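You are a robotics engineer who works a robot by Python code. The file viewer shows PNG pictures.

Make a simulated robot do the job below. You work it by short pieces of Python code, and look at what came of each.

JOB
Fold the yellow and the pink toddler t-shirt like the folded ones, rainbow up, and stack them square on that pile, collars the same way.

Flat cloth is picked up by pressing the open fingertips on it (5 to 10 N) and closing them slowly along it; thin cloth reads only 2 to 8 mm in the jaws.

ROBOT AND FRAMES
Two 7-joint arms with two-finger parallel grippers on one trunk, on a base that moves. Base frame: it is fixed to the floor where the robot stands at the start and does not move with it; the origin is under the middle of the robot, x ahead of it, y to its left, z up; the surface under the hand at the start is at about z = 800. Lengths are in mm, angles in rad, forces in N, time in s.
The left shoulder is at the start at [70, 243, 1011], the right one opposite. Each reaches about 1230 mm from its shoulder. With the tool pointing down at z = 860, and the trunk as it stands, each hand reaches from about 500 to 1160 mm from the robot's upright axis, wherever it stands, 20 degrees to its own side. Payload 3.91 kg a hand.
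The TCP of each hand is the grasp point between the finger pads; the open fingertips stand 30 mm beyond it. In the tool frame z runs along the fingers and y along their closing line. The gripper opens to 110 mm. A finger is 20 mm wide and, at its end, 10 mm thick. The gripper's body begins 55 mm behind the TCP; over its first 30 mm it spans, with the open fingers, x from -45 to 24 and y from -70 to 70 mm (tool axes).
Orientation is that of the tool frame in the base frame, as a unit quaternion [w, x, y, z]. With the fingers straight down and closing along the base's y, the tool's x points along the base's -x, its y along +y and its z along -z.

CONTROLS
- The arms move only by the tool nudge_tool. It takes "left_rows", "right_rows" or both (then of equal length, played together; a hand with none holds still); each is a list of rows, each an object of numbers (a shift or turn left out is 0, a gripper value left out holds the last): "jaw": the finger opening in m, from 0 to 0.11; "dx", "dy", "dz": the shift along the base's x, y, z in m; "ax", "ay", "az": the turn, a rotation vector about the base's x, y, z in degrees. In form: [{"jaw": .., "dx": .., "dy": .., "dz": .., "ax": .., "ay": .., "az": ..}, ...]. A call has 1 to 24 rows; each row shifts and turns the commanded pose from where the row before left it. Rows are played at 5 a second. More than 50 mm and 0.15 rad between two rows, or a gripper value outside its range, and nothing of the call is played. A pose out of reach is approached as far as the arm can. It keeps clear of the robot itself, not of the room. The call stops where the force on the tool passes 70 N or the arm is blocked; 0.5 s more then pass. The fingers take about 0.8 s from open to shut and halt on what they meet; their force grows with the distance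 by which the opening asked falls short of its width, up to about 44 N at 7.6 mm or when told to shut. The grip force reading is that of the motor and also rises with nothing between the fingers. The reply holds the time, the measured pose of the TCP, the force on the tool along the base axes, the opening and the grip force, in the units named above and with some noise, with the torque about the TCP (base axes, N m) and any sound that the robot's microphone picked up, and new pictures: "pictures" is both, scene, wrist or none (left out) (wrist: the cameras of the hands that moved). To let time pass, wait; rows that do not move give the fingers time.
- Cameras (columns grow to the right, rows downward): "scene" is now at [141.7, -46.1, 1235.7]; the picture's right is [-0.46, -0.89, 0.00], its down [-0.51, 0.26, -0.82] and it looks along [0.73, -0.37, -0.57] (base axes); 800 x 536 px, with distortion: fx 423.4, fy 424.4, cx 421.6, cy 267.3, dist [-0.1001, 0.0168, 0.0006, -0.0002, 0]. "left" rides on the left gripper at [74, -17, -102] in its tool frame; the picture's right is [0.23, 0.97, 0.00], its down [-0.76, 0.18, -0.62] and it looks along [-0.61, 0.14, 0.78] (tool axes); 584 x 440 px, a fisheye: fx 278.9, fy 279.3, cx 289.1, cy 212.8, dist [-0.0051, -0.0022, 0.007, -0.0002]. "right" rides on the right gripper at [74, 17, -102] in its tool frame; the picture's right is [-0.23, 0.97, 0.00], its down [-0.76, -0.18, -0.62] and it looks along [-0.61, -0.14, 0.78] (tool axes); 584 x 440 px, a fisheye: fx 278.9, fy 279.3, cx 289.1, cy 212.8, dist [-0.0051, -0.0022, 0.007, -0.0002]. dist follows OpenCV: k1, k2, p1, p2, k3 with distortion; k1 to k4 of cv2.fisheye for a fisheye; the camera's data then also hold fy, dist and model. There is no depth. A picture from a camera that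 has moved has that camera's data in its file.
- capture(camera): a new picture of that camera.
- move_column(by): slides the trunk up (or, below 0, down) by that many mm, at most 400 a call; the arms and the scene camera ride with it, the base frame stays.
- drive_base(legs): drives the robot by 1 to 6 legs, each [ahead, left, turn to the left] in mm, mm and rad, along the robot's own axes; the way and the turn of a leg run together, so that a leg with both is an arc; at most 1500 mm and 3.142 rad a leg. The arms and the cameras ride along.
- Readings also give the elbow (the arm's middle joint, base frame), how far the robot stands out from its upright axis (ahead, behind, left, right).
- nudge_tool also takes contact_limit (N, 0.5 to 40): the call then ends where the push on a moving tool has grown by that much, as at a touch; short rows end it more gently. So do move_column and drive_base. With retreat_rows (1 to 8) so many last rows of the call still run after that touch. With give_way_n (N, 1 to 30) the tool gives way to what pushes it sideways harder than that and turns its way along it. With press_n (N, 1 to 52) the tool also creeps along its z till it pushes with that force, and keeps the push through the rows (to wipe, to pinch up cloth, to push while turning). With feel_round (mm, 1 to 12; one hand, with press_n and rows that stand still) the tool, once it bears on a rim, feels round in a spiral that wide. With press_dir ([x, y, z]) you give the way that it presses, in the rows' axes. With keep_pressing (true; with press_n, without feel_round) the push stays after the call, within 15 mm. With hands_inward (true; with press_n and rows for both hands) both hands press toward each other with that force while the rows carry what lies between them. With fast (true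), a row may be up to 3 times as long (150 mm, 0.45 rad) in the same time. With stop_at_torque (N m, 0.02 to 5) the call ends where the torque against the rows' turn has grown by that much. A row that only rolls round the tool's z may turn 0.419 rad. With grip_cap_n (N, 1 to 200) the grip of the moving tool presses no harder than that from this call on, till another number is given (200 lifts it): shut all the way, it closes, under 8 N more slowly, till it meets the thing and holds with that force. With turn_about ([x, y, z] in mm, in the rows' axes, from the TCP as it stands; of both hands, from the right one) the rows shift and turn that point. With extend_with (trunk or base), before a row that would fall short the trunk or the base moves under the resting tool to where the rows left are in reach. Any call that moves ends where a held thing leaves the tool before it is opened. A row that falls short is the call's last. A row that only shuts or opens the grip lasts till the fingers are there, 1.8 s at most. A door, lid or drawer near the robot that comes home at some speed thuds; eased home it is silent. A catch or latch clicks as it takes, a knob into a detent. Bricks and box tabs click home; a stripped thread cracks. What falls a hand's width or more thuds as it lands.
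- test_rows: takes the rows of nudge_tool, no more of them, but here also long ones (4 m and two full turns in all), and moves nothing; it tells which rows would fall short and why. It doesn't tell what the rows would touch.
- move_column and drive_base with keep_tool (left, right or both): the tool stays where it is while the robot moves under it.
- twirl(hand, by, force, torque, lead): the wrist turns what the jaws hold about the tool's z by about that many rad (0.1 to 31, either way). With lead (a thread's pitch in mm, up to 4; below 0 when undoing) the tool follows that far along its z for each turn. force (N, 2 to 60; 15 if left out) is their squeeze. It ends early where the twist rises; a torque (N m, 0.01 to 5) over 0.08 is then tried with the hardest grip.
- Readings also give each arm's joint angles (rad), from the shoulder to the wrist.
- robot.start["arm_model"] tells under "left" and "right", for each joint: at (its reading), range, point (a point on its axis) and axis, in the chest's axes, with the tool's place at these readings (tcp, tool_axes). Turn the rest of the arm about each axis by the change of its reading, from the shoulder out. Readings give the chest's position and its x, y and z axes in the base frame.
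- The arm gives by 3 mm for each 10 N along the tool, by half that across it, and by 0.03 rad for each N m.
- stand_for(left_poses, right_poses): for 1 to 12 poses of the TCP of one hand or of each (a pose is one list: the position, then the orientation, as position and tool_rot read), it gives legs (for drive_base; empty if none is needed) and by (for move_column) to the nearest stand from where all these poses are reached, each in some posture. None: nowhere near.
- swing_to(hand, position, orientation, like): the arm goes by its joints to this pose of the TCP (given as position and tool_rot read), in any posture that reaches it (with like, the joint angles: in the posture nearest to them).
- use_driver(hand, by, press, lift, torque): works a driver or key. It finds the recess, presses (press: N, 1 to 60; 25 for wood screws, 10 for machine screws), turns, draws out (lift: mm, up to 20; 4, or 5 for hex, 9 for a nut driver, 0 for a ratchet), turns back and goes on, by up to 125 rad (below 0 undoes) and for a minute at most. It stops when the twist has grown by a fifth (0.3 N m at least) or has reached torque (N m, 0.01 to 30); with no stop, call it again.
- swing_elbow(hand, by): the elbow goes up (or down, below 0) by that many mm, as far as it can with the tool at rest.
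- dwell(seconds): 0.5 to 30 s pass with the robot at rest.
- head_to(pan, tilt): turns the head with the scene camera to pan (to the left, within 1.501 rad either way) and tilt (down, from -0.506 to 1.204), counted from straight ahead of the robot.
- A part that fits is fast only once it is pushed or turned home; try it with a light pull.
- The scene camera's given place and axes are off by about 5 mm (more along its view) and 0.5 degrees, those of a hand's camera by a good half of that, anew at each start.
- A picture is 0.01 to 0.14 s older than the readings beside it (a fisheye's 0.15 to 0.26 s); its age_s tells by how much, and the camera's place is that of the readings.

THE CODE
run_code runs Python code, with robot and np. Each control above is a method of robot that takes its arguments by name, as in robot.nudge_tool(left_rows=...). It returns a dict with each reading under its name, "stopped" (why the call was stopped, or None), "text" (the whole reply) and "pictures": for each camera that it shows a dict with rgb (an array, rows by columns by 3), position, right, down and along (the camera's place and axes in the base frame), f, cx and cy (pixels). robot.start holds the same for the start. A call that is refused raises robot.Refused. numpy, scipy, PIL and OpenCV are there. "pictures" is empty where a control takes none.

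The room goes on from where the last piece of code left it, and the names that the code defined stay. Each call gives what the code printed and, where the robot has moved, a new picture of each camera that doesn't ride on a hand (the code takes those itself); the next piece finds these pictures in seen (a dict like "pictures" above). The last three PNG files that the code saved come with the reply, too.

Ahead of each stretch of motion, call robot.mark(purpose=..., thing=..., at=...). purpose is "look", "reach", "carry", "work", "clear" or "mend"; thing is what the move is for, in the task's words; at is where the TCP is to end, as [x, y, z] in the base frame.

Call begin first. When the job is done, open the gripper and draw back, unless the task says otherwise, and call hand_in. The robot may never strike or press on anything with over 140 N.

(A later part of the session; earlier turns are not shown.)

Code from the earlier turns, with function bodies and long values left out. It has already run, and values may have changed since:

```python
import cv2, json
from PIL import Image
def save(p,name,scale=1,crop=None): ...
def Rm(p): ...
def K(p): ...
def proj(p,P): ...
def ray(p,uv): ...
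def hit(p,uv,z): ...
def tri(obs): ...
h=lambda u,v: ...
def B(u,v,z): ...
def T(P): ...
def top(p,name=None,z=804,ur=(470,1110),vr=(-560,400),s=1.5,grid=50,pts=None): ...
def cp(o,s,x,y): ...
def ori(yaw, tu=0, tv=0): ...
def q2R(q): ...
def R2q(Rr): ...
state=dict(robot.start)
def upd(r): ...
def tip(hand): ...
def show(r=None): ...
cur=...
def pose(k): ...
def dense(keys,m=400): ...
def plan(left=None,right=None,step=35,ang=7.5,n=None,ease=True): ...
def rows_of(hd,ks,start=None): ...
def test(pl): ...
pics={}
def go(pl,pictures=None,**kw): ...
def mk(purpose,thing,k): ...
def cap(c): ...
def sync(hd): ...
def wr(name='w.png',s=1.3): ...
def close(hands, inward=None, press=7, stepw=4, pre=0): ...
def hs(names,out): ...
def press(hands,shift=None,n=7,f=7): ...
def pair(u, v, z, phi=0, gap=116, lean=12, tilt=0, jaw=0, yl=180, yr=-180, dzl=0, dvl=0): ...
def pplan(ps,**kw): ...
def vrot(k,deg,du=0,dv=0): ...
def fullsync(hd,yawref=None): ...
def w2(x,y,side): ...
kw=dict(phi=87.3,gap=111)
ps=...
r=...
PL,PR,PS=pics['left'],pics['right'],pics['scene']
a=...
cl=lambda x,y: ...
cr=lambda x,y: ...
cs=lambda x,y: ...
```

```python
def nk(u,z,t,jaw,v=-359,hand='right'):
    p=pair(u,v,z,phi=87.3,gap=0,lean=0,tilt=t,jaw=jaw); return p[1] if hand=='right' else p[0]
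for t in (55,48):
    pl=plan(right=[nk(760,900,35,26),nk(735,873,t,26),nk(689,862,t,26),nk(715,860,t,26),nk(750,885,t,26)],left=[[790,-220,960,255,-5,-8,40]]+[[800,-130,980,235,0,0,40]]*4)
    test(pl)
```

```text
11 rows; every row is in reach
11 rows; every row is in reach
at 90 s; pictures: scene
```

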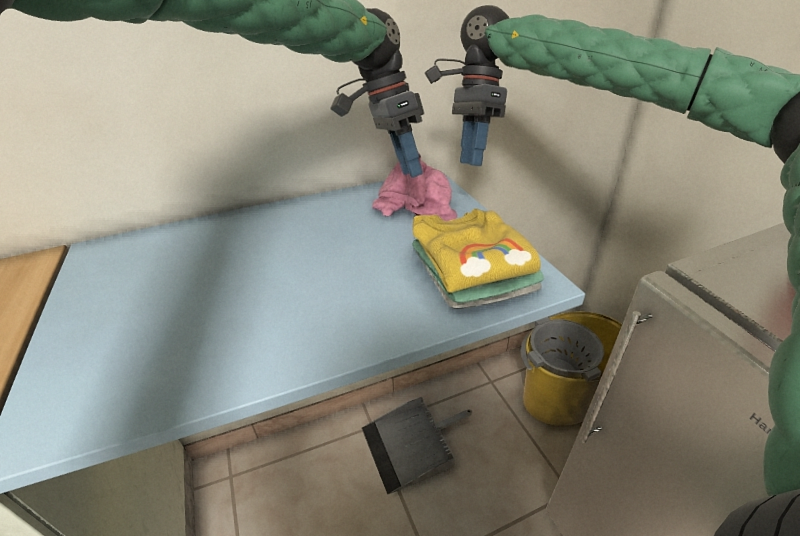

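```python
mk('mend','collar of the yellow t-shirt, to draw the top half flat',nk(689,862,55,26))
pl=plan(right=[nk(762,910,35,26,v=-385),nk(735,876,55,26)],left=[[755,-220,945,262,-8,-14,40],[730,-160,940,258,0,-20,40]],step=28)
r=go(pl); show(r); wr()
save(cap('scene'),'s.png',4,(370,140,600,330))
```

```text
stopped: None 
left tip [ 728.4 -159.7  940.4] F [0.6 0.1 0.5] w 39.1 g 0.1 elbow [ 482.  312. 1357.] j [ 2.31  0.18 -2.23  1.72 -0.62  0.8   2.34]
right tip [ 734.8 -359.7  876.4] F [ 0.3  0.9 -0.2] w 25.5 g 0.1 elbow [ 476. -551. 1195.] j [ 2.06  0.65 -2.41  1.4  -0.6   2.   -1.04]
t 92.0 chest [9.4, -5.6, 1009.8]
at 92 s; pictures: scene, w.png, s.png
```

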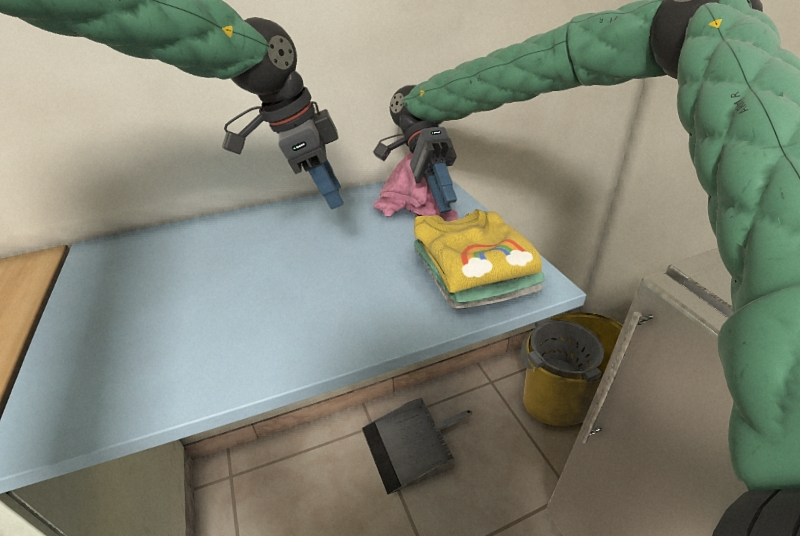

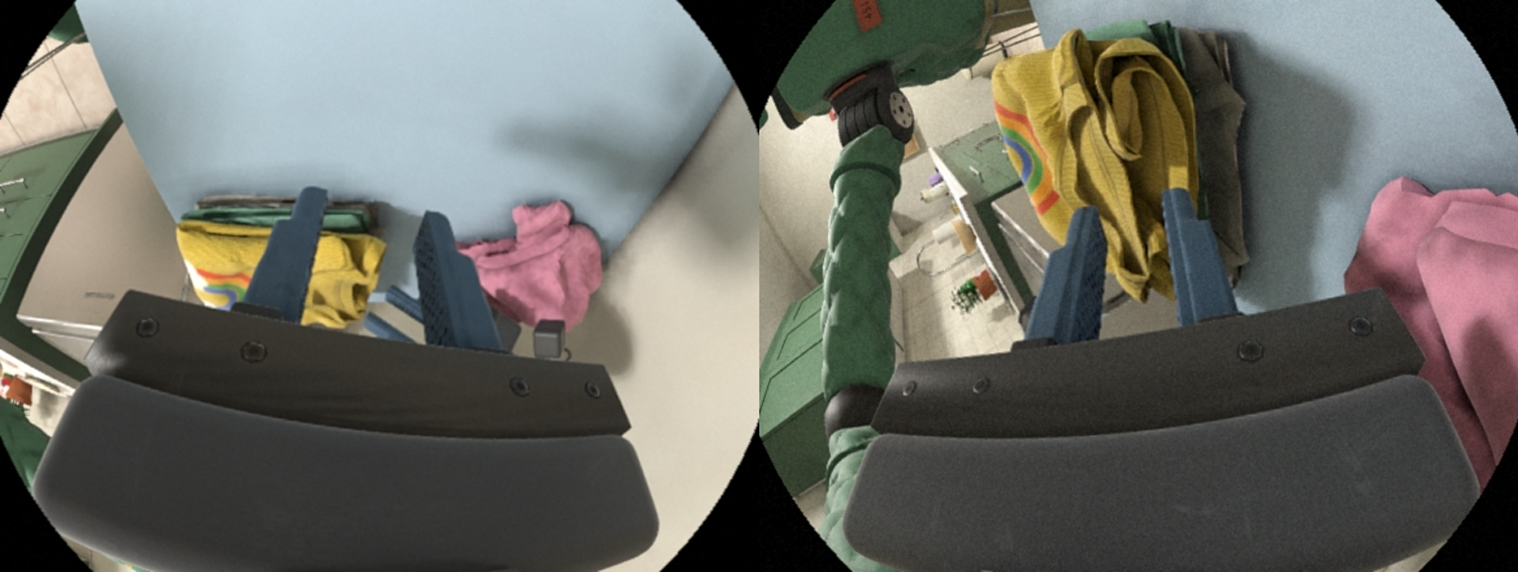

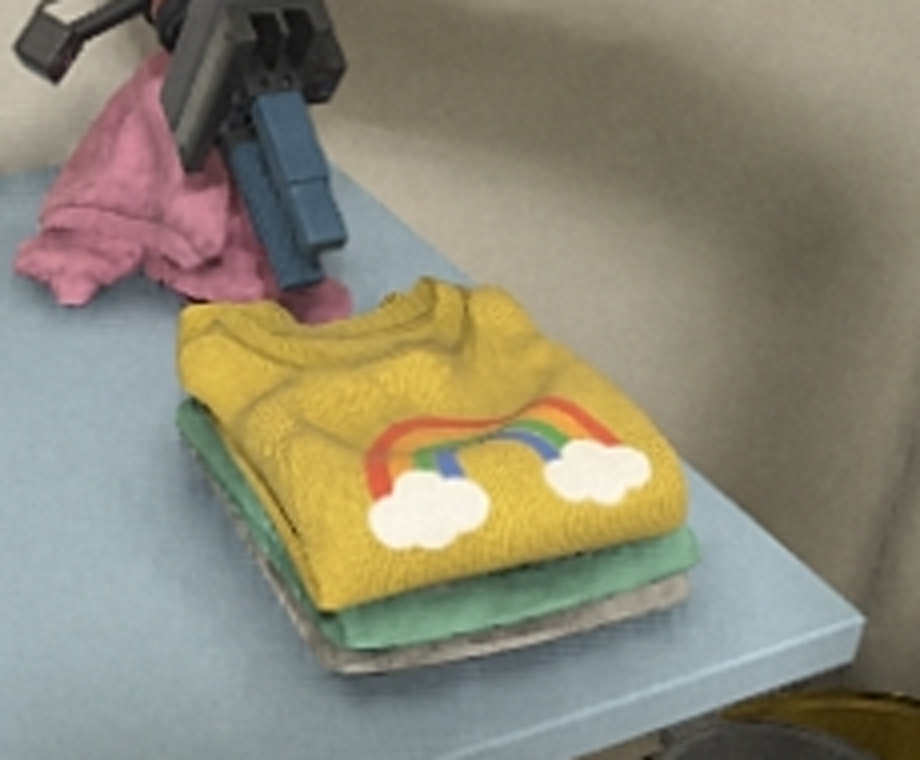

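```python
def fingers(k):
    P,Rr=pose(k); w=k[6]/2; out=[]
    for sg in (-1,1):
        out.append([P+Rr.apply([x,sg*(w+y),30]) for x,y in ((-9,0),(9,0),(9,10),(-9,10))])
    return np.array(out)
def overlay(p,name,polys=(),pts=(),s=4,crop=None):
    crop=crop or (0,0,p['rgb'].shape[1],p['rgb'].shape[0])
    a=cv2.resize(p['rgb'][crop[1]:crop[3],crop[0]:crop[2]],None,fx=s,fy=s,interpolation=cv2.INTER_CUBIC)
    f=lambda P:((proj(p,P)-crop[:2]+.5)*s-.5)
    for q in polys: cv2.polylines(a,[f(np.array(q)).round().astype(np.int32)],True,(255,0,0),1,cv2.LINE_AA)
    for q in pts: cv2.drawMarker(a,tuple(int(x) for x in f(np.array(q)).round()),(0,0,255),cv2.MARKER_CROSS,14,2)
    Image.fromarray(a).save(name)
pl_=list(fingers(nk(689,862,55,26)))+list(fingers(nk(706,867,55,26)))+list(fingers(cur['right']))
overlay(pics['right'],'a.png',pl_,[B(711,-358,866)],s=5,crop=(160,10,400,250))
overlay(pics['left'],'b.png',pl_,[B(711,-358,866)],s=6,crop=(130,130,330,270))
```

```text
at 92 s; pictures: a.png, b.png
```

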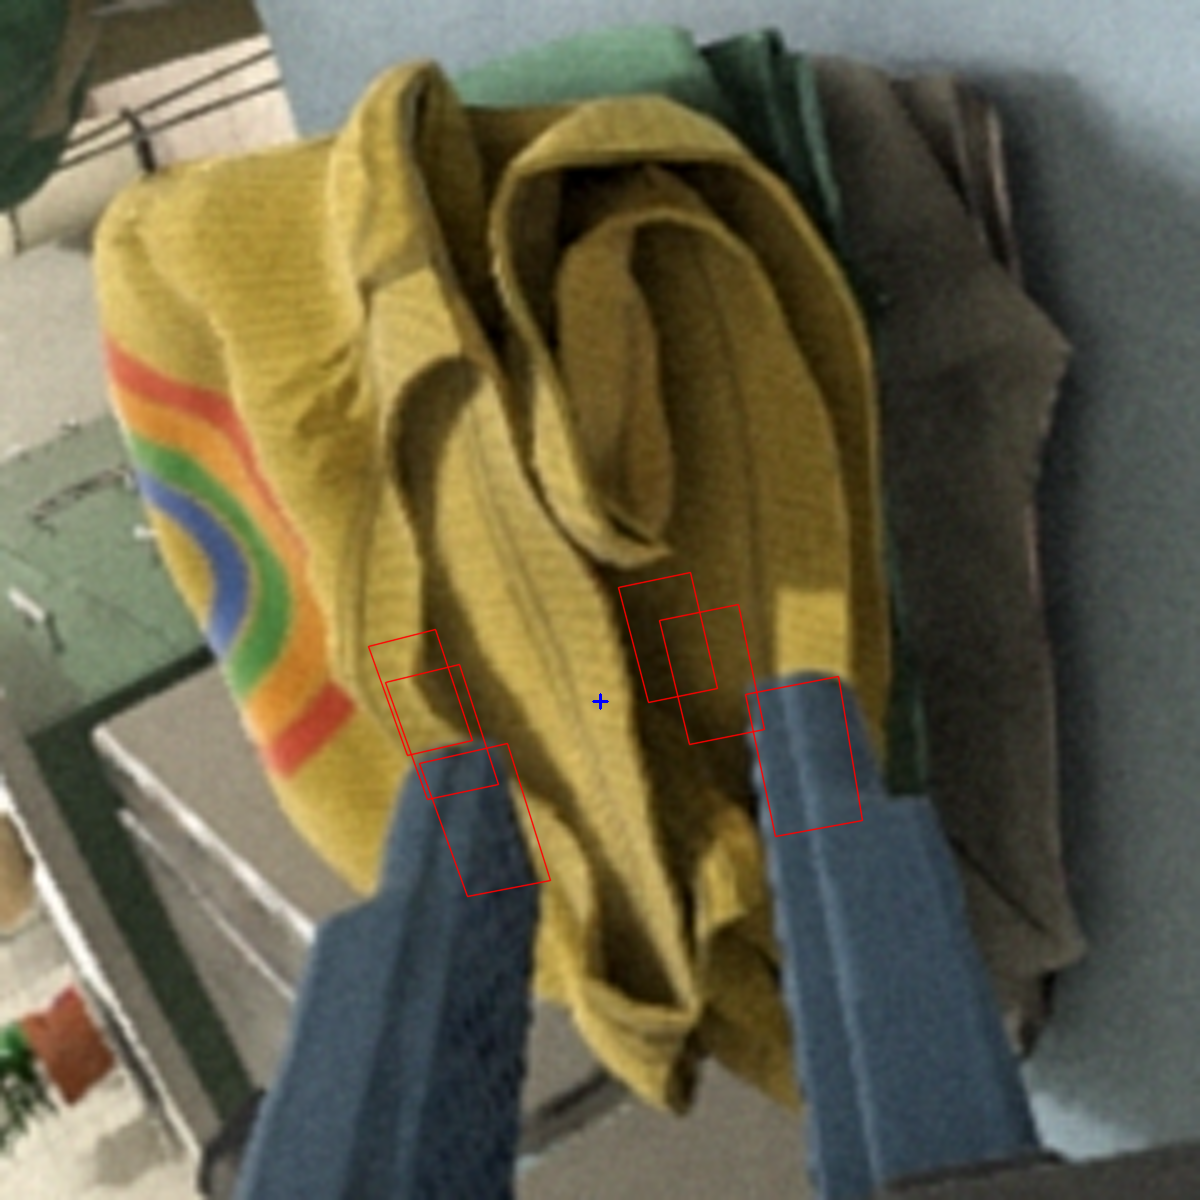

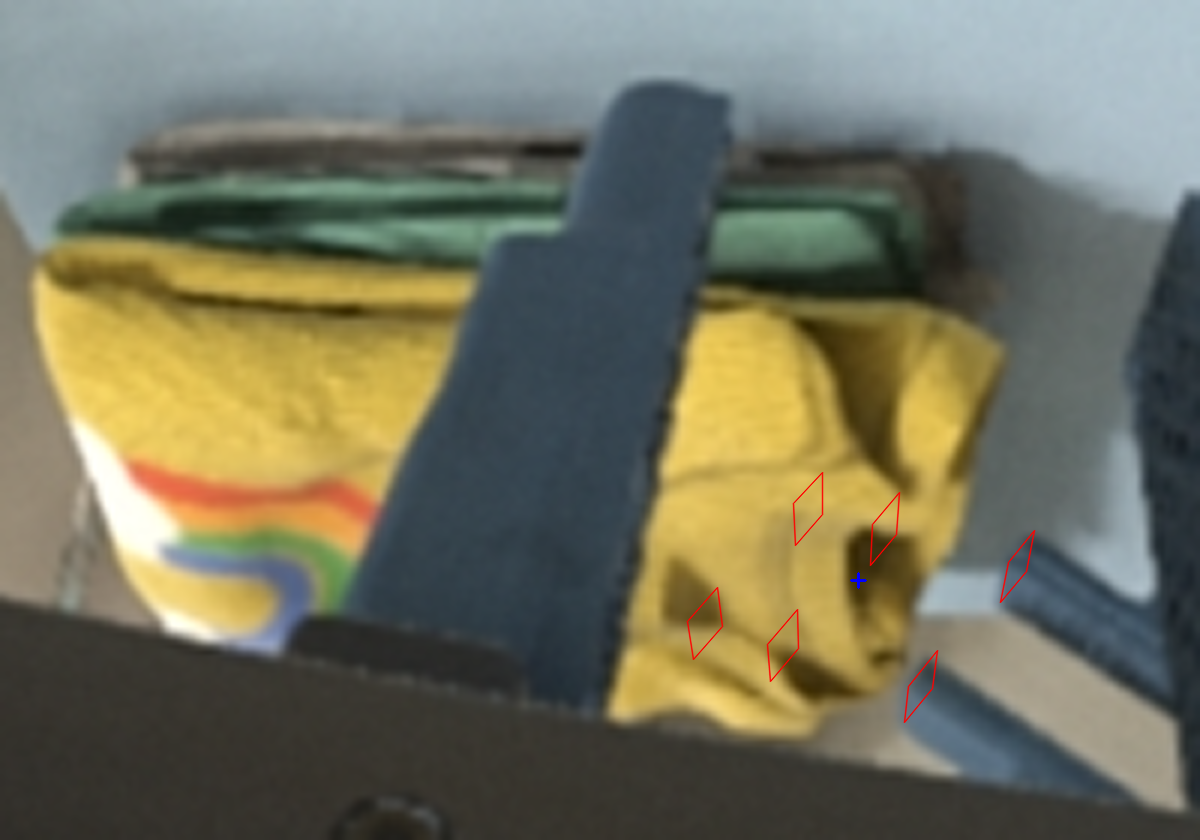

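```python
r=go(plan(right=[nk(708,864,55,26),nk(692,859,55,26)],step=14)); show(r); wr('w0.png')
r=go(dict(right=np.array([nk(692,859,55,14),nk(692,859,55,0),nk(692,859,55,0),nk(692,859,55,0)]))); show(r)
if state['right_grip_width']>0.6:
    r=go(plan(right=[nk(717,857,55,0,v=-361)],step=8)); show(r)
wr(); save(cap('scene'),'s.png',4,(370,140,600,330))
```

```text
stopped: None 
left tip [ 728.4 -159.7  940.4] F [0.2 0.2 0.6] w 39.1 g 0.1 elbow [ 482.  312. 1356.] j [ 2.31  0.18 -2.23  1.71 -0.62  0.8   2.34]
right tip [ 692.6 -359.3  861.3] F [2.8 1.9 5.2] w 25.3 g 0.1 elbow [ 452. -588. 1180.] j [ 2.05  0.74 -2.35  1.53 -0.64  1.96 -0.96]
t 93.5 chest [9.0, -5.6, 1009.7]
stopped: None 
left tip [ 728.3 -160.3  940.3] F [0.2 0.3 0.7] w 39.1 g 0.0 elbow [ 482.  312. 1356.] j [ 2.31  0.18 -2.23  1.71 -0.62  0.8   2.34]
right tip [ 691.5 -359.7  859.6] F [ 0.3  0.6 -0.3] w 1.8 g 44.3 elbow [ 452. -588. 1179.] j [ 2.05  0.74 -2.35  1.53 -0.64  1.96 -0.96]
t 99.6 chest [9.1, -6.0, 1009.6]
stopped: None 
left tip [ 728.2 -160.3  940.4] F [0.3 0.3 0.7] w 39.1 g 0.1 elbow [ 482.  312. 1356.] j [ 2.31  0.18 -2.23  1.72 -0.62  0.8   2.34]
right tip [ 716.7 -361.9  857.2] F [ 0.   0.9 -0.3] w 1.8 g 43.7 elbow [ 466. -575. 1171.] j [ 2.02  0.71 -2.34  1.46 -0.65  1.99 -0.98]
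t 101.3 chest [9.2, -6.0, 1009.6]
at 101 s; pictures: scene, w0.png, w.png, s.png
```

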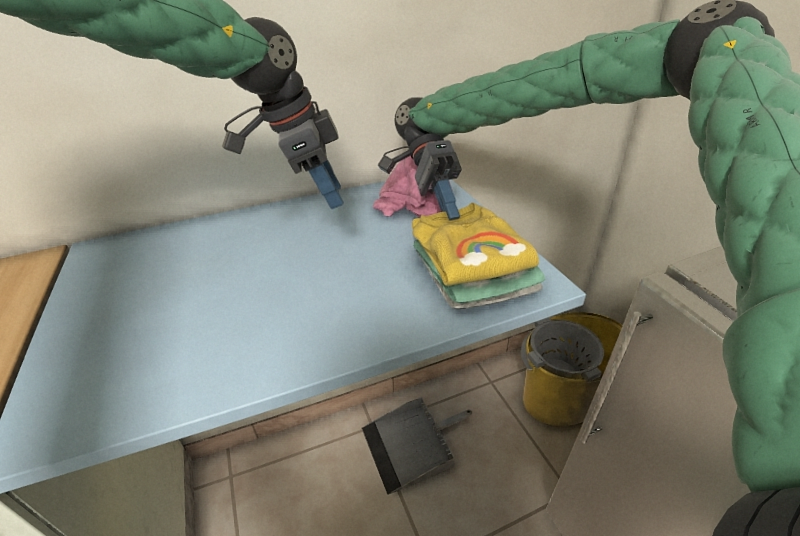

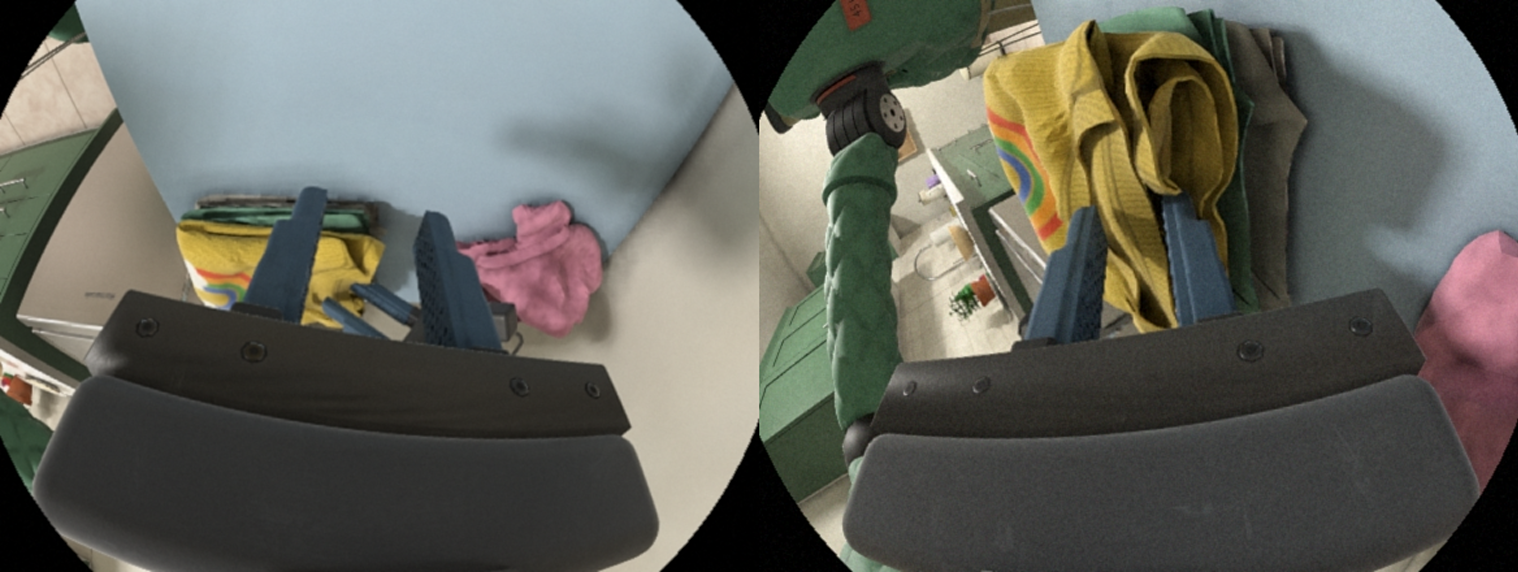

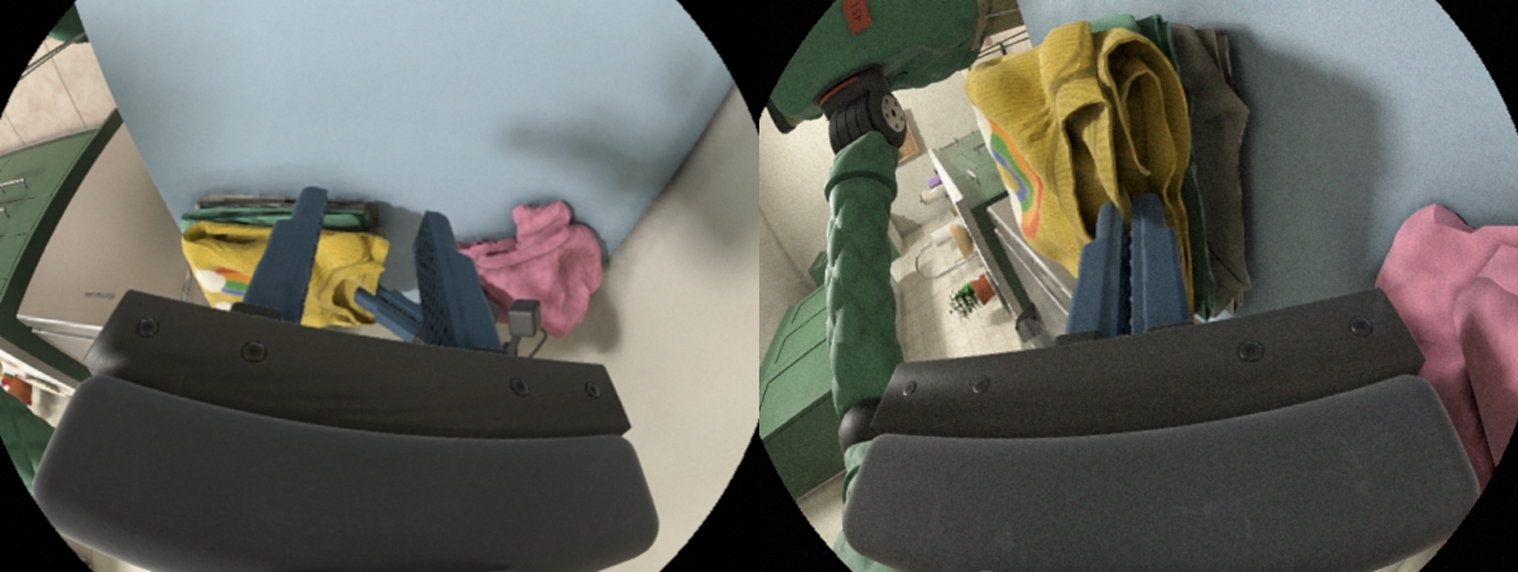

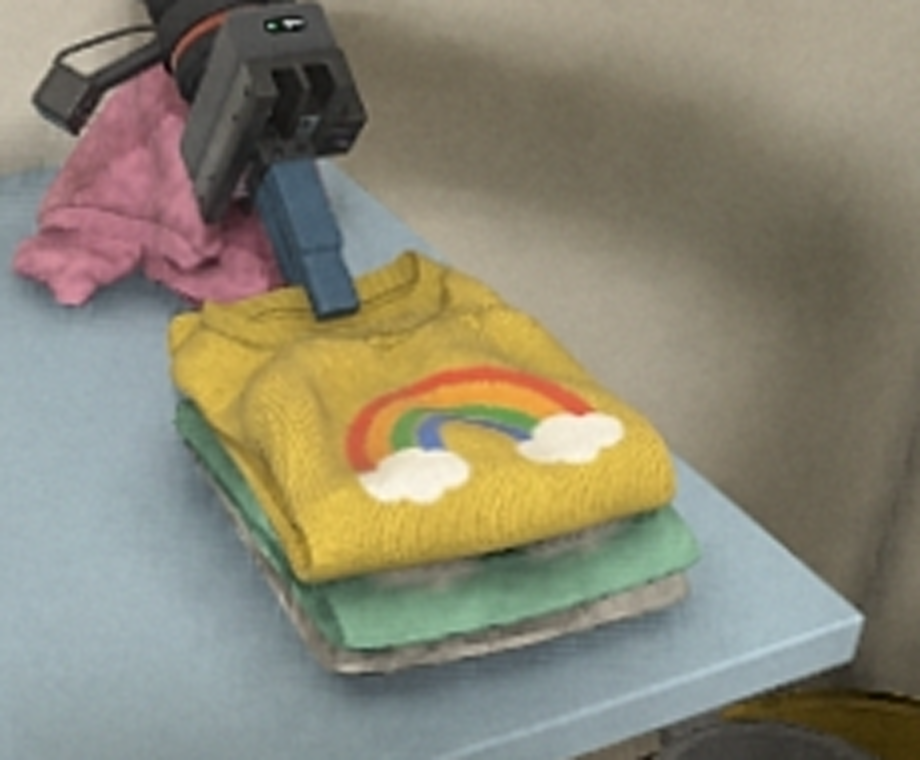

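```python
r=go(dict(right=np.array([nk(714,857,55,0,v=-361),nk(711,857,55,0,v=-361)])))
mk('clear','collar of the yellow t-shirt',nk(790,950,15,30))
r=go(dict(right=np.array([nk(709,860,55,15,v=-361),nk(709,860,55,15,v=-361)]))); show(r)
r=go(plan(right=[nk(745,880,52,15,v=-362),nk(775,925,32,24,v=-362),nk(790,965,12,32,v=-360)],step=22)); show(r)
wr(); save(cap('scene'),'s.png',4,(370,140,600,330))
top(pics['right'],'b.png',z=862,ur=(500,780),vr=(-490,-240),s=3,grid=20);top(pics['scene'],'a.png',z=862,ur=(500,780),vr=(-490,-240),s=3,grid=20); hs(['a.png','b.png'],'ab.png'); wr(); save(pics['scene'],'s.png',4,(370,140,600,330))
```

```text
stopped: None 
left tip [ 728.4 -160.3  940.3] F [0.2 0.2 0.5] w 39.1 g 0.2 elbow [ 482.  312. 1356.] j [ 2.31  0.18 -2.23  1.71 -0.62  0.8   2.34]
right tip [ 708.9 -362.7  860. ] F [ 0.4  0.6 -0.2] w 14.7 g 0.1 elbow [ 461. -578. 1176.] j [ 2.03  0.72 -2.35  1.48 -0.64  1.98 -0.98]
t 102.9 chest [9.2, -6.0, 1009.4]
stopped: None 
left tip [ 728.4 -159.7  940.5] F [0.1 0.1 0.7] w 39.1 g 0.0 elbow [ 482.  312. 1356.] j [ 2.31  0.18 -2.23  1.71 -0.62  0.8   2.34]
right tip [ 789.4 -361.2  964.7] F [ 0.6  0.5 -0.5] w 30.8 g 0.1 elbow [ 396. -614. 1232.] j [ 2.22  0.81 -2.2   1.58 -1.02  1.62 -0.92]
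t 105.2 chest [8.6, -5.7, 1010.0]
at 105 s; pictures: scene, ab.png, w.png, s.png
```

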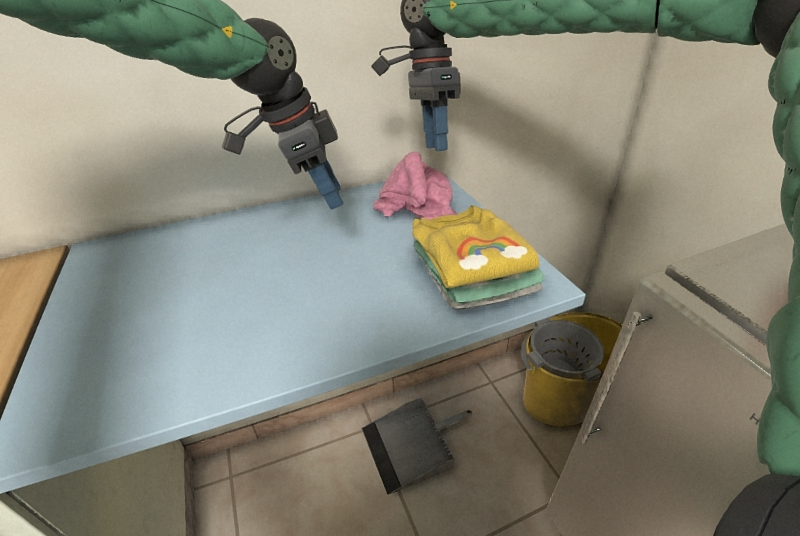

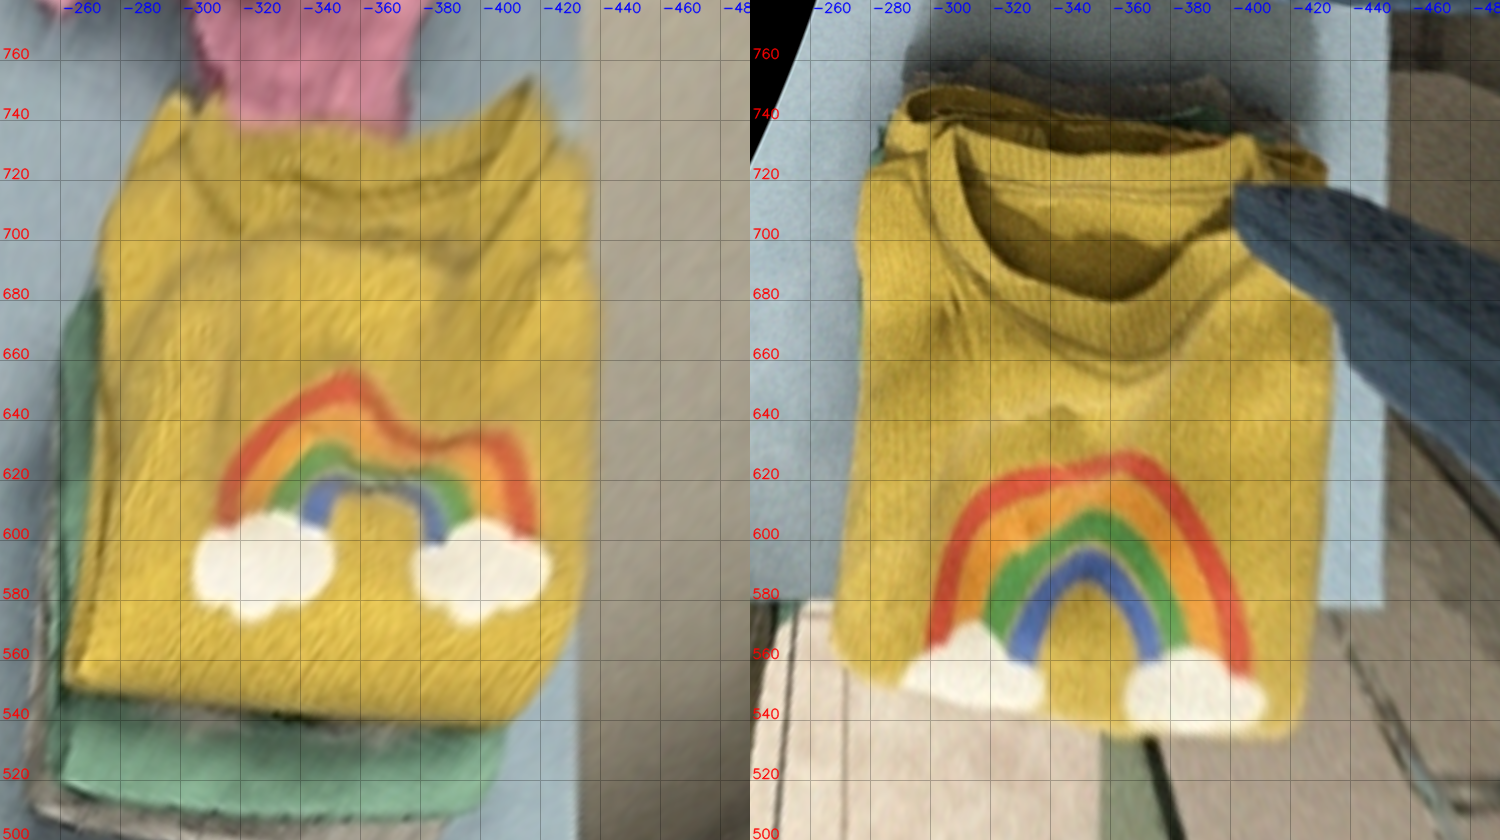

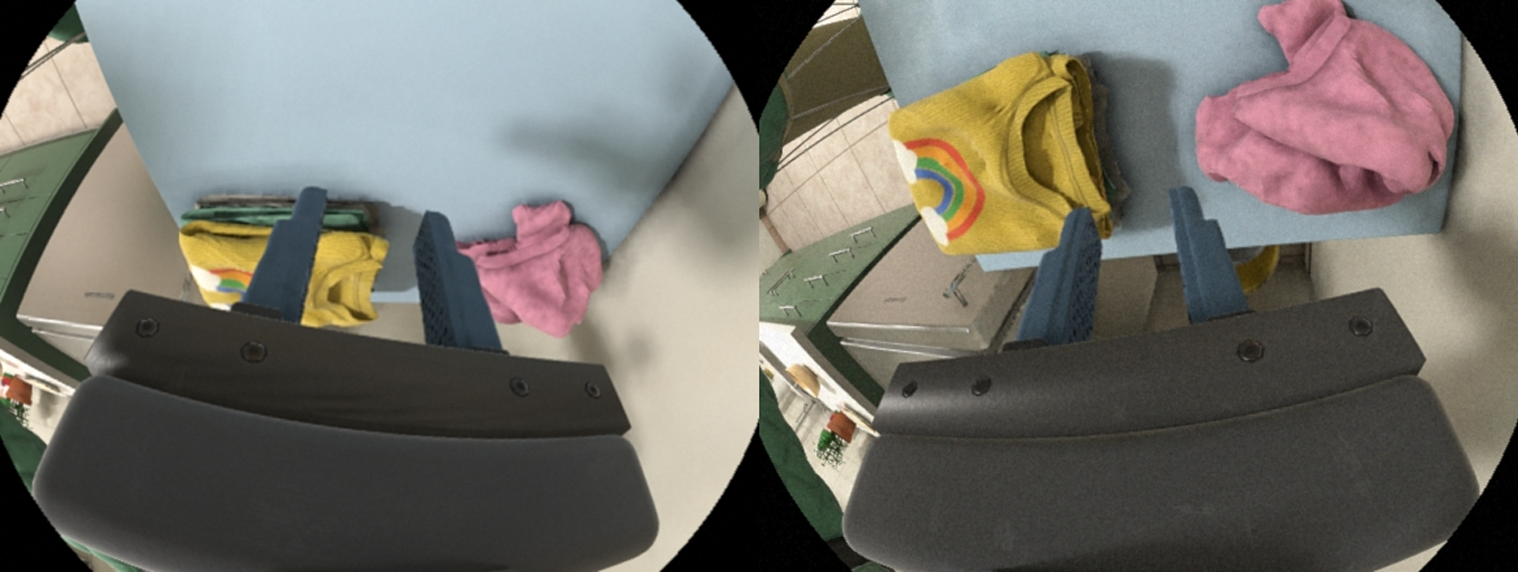

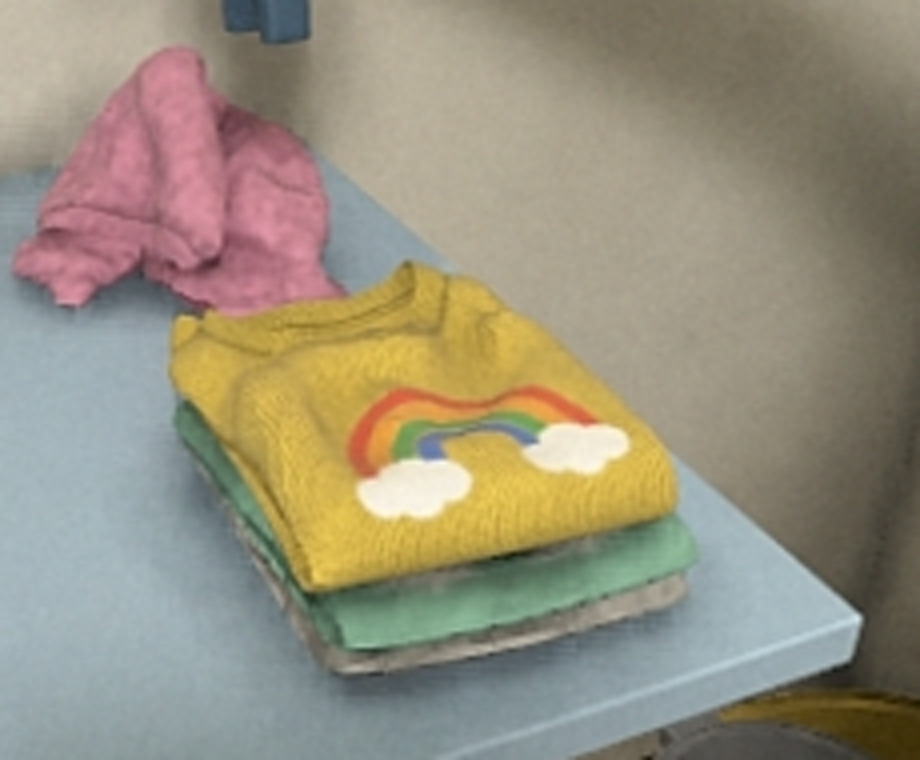

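```python
mk('work','pat down the fold of the yellow t-shirt',[574,-350,845,177,0,0,70])
r=go(plan(left=[[640,-260,945,215,0,-8,60],[578,-345,910,180,0,0,70],[574,-350,858,177,0,0,70]],step=30)); show(r)
r=press(['left'],n=9,f=8); show(r); save(cap('scene'),'s0.png',4,(370,140,600,330))
mk('clear','yellow t-shirt',[640,-230,960,177,0,0,70])
r=go(plan(left=[[574,-350,890,177,0,0,70],[600,-300,945,185,0,0,60],[650,-200,975,200,0,-5,50]],step=30)); show(r)
wr(); save(cap('scene'),'s.png',4,(370,140,600,330))
```

```text
stopped: None 
left tip [ 573.2 -351.7  858.2] F [-0.4  0.7  1.1] w 70.2 g 0.2 elbow [ 509.  103. 1297.] j [ 2.18 -0.2  -1.99  1.62 -0.92  1.09  1.47]
right tip [ 789.6 -361.6  965.1] F [ 0.7  0.1 -0.6] w 30.8 g 0.0 elbow [ 397. -613. 1232.] j [ 2.22  0.81 -2.2   1.58 -1.02  1.62 -0.92]
t 109.1 chest [7.7, -7.7, 1010.0]
stopped: None 
left tip [ 573.4 -351.   850.4] F [-0.5  0.3  7.1] w 69.9 g 0.1 elbow [ 510.  102. 1294.] j [ 2.17 -0.2  -2.    1.62 -0.93  1.08  1.47]
right tip [ 789.6 -361.5  965.1] F [ 0.8  0.3 -0.6] w 30.8 g 0.0 elbow [ 397. -613. 1232.] j [ 2.22  0.81 -2.2   1.58 -1.02  1.62 -0.92]
t 111.2 chest [7.5, -7.3, 1010.1]
stopped: None 
left tip [ 649.5 -200.1  973.4] F [0.2 0.1 0.6] w 50.1 g 0.0 elbow [ 483.  272. 1361.] j [ 2.31  0.12 -2.04  1.74 -0.83  1.1   1.64]
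right tip [ 789.7 -361.3  965.1] F [ 0.5  0.4 -0.3] w 30.8 g 0.1 elbow [ 396. -614. 1232.] j [ 2.22  0.81 -2.2   1.58 -1.02  1.62 -0.92]
t 113.9 chest [8.4, -6.3, 1010.1]
at 114 s; pictures: scene, s0.png, w.png, s.png
```

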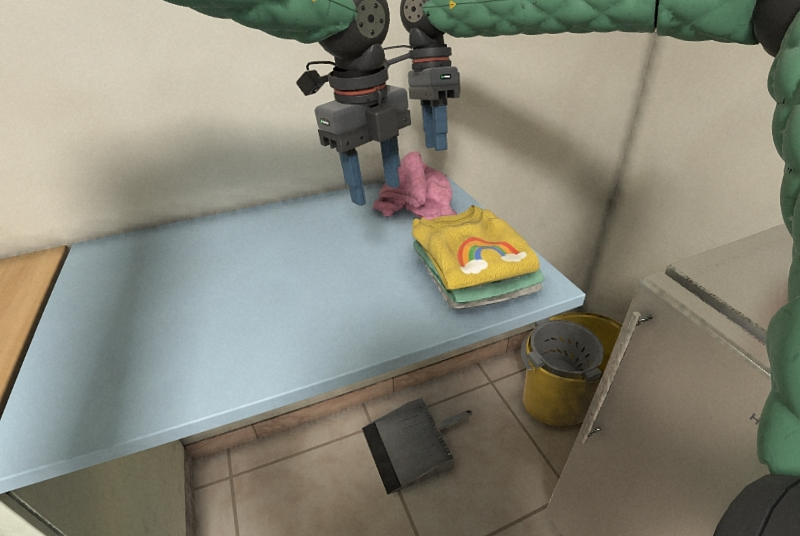

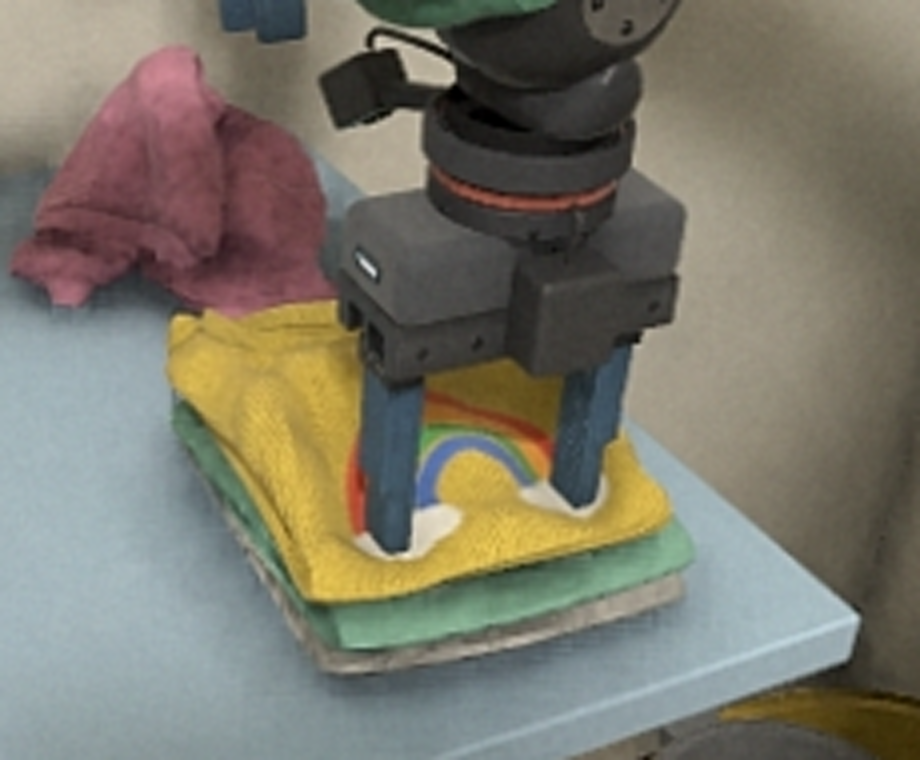

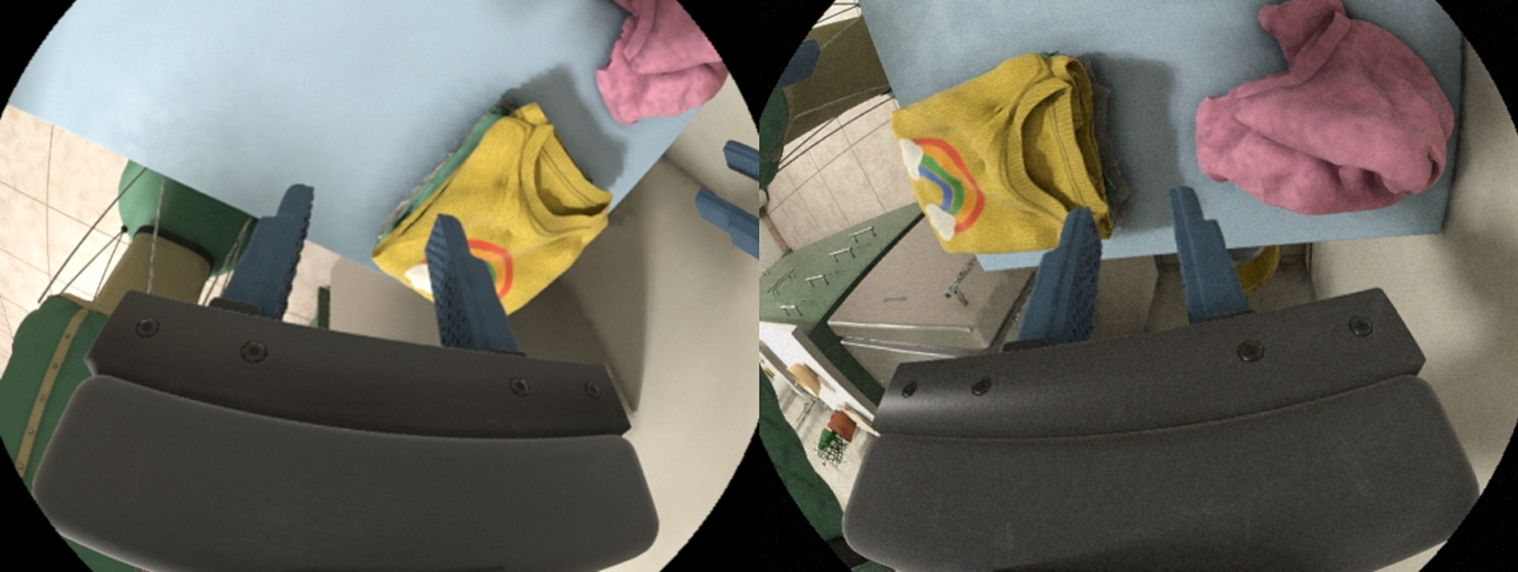

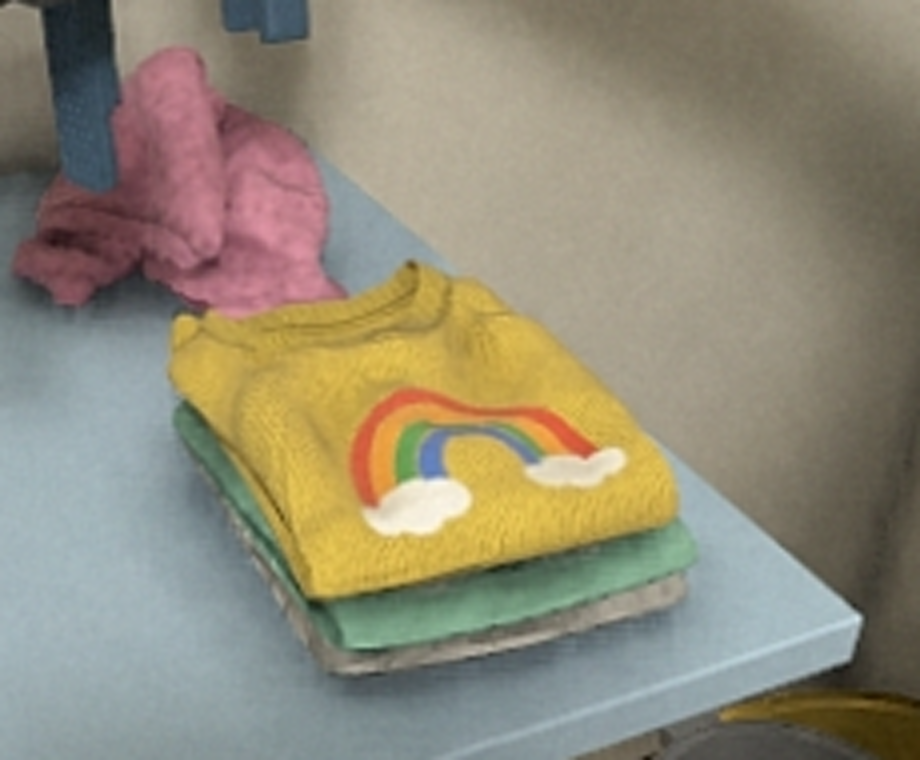

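```python
def avg(c,n=6):
    ps=[robot.capture(camera=c)['pictures'][c] for i in range(n)]; p=dict(ps[-1])
    p['rgb']=np.mean([q['rgb'].astype(float) for q in ps],0).round().astype(np.uint8); pics[c]=p; return p
def enh(p,name,crop,s=5,clip=3):
    a=cv2.resize(p['rgb'][crop[1]:crop[3],crop[0]:crop[2]],None,fx=s,fy=s,interpolation=cv2.INTER_CUBIC)
    lab=cv2.cvtColor(a,cv2.COLOR_RGB2LAB); lab[...,0]=cv2.createCLAHE(clip,(3,3)).apply(lab[...,0])
    a=cv2.cvtColor(lab,cv2.COLOR_LAB2RGB); b=cv2.GaussianBlur(a,(0,0),s*1.2); a=cv2.addWeighted(a,1.7,b,-.7,0)
    Image.fromarray(a).save(name)
PL,PR,PS=avg('left'),avg('right'),avg('scene')
enh(PR,'a.png',(320,0,560,180),5); enh(PL,'b.png',(440,0,584,110),7); enh(PS,'c.png',(365,140,470,230),10)
```

```text
at 114 s; pictures: a.png, b.png, c.png
```

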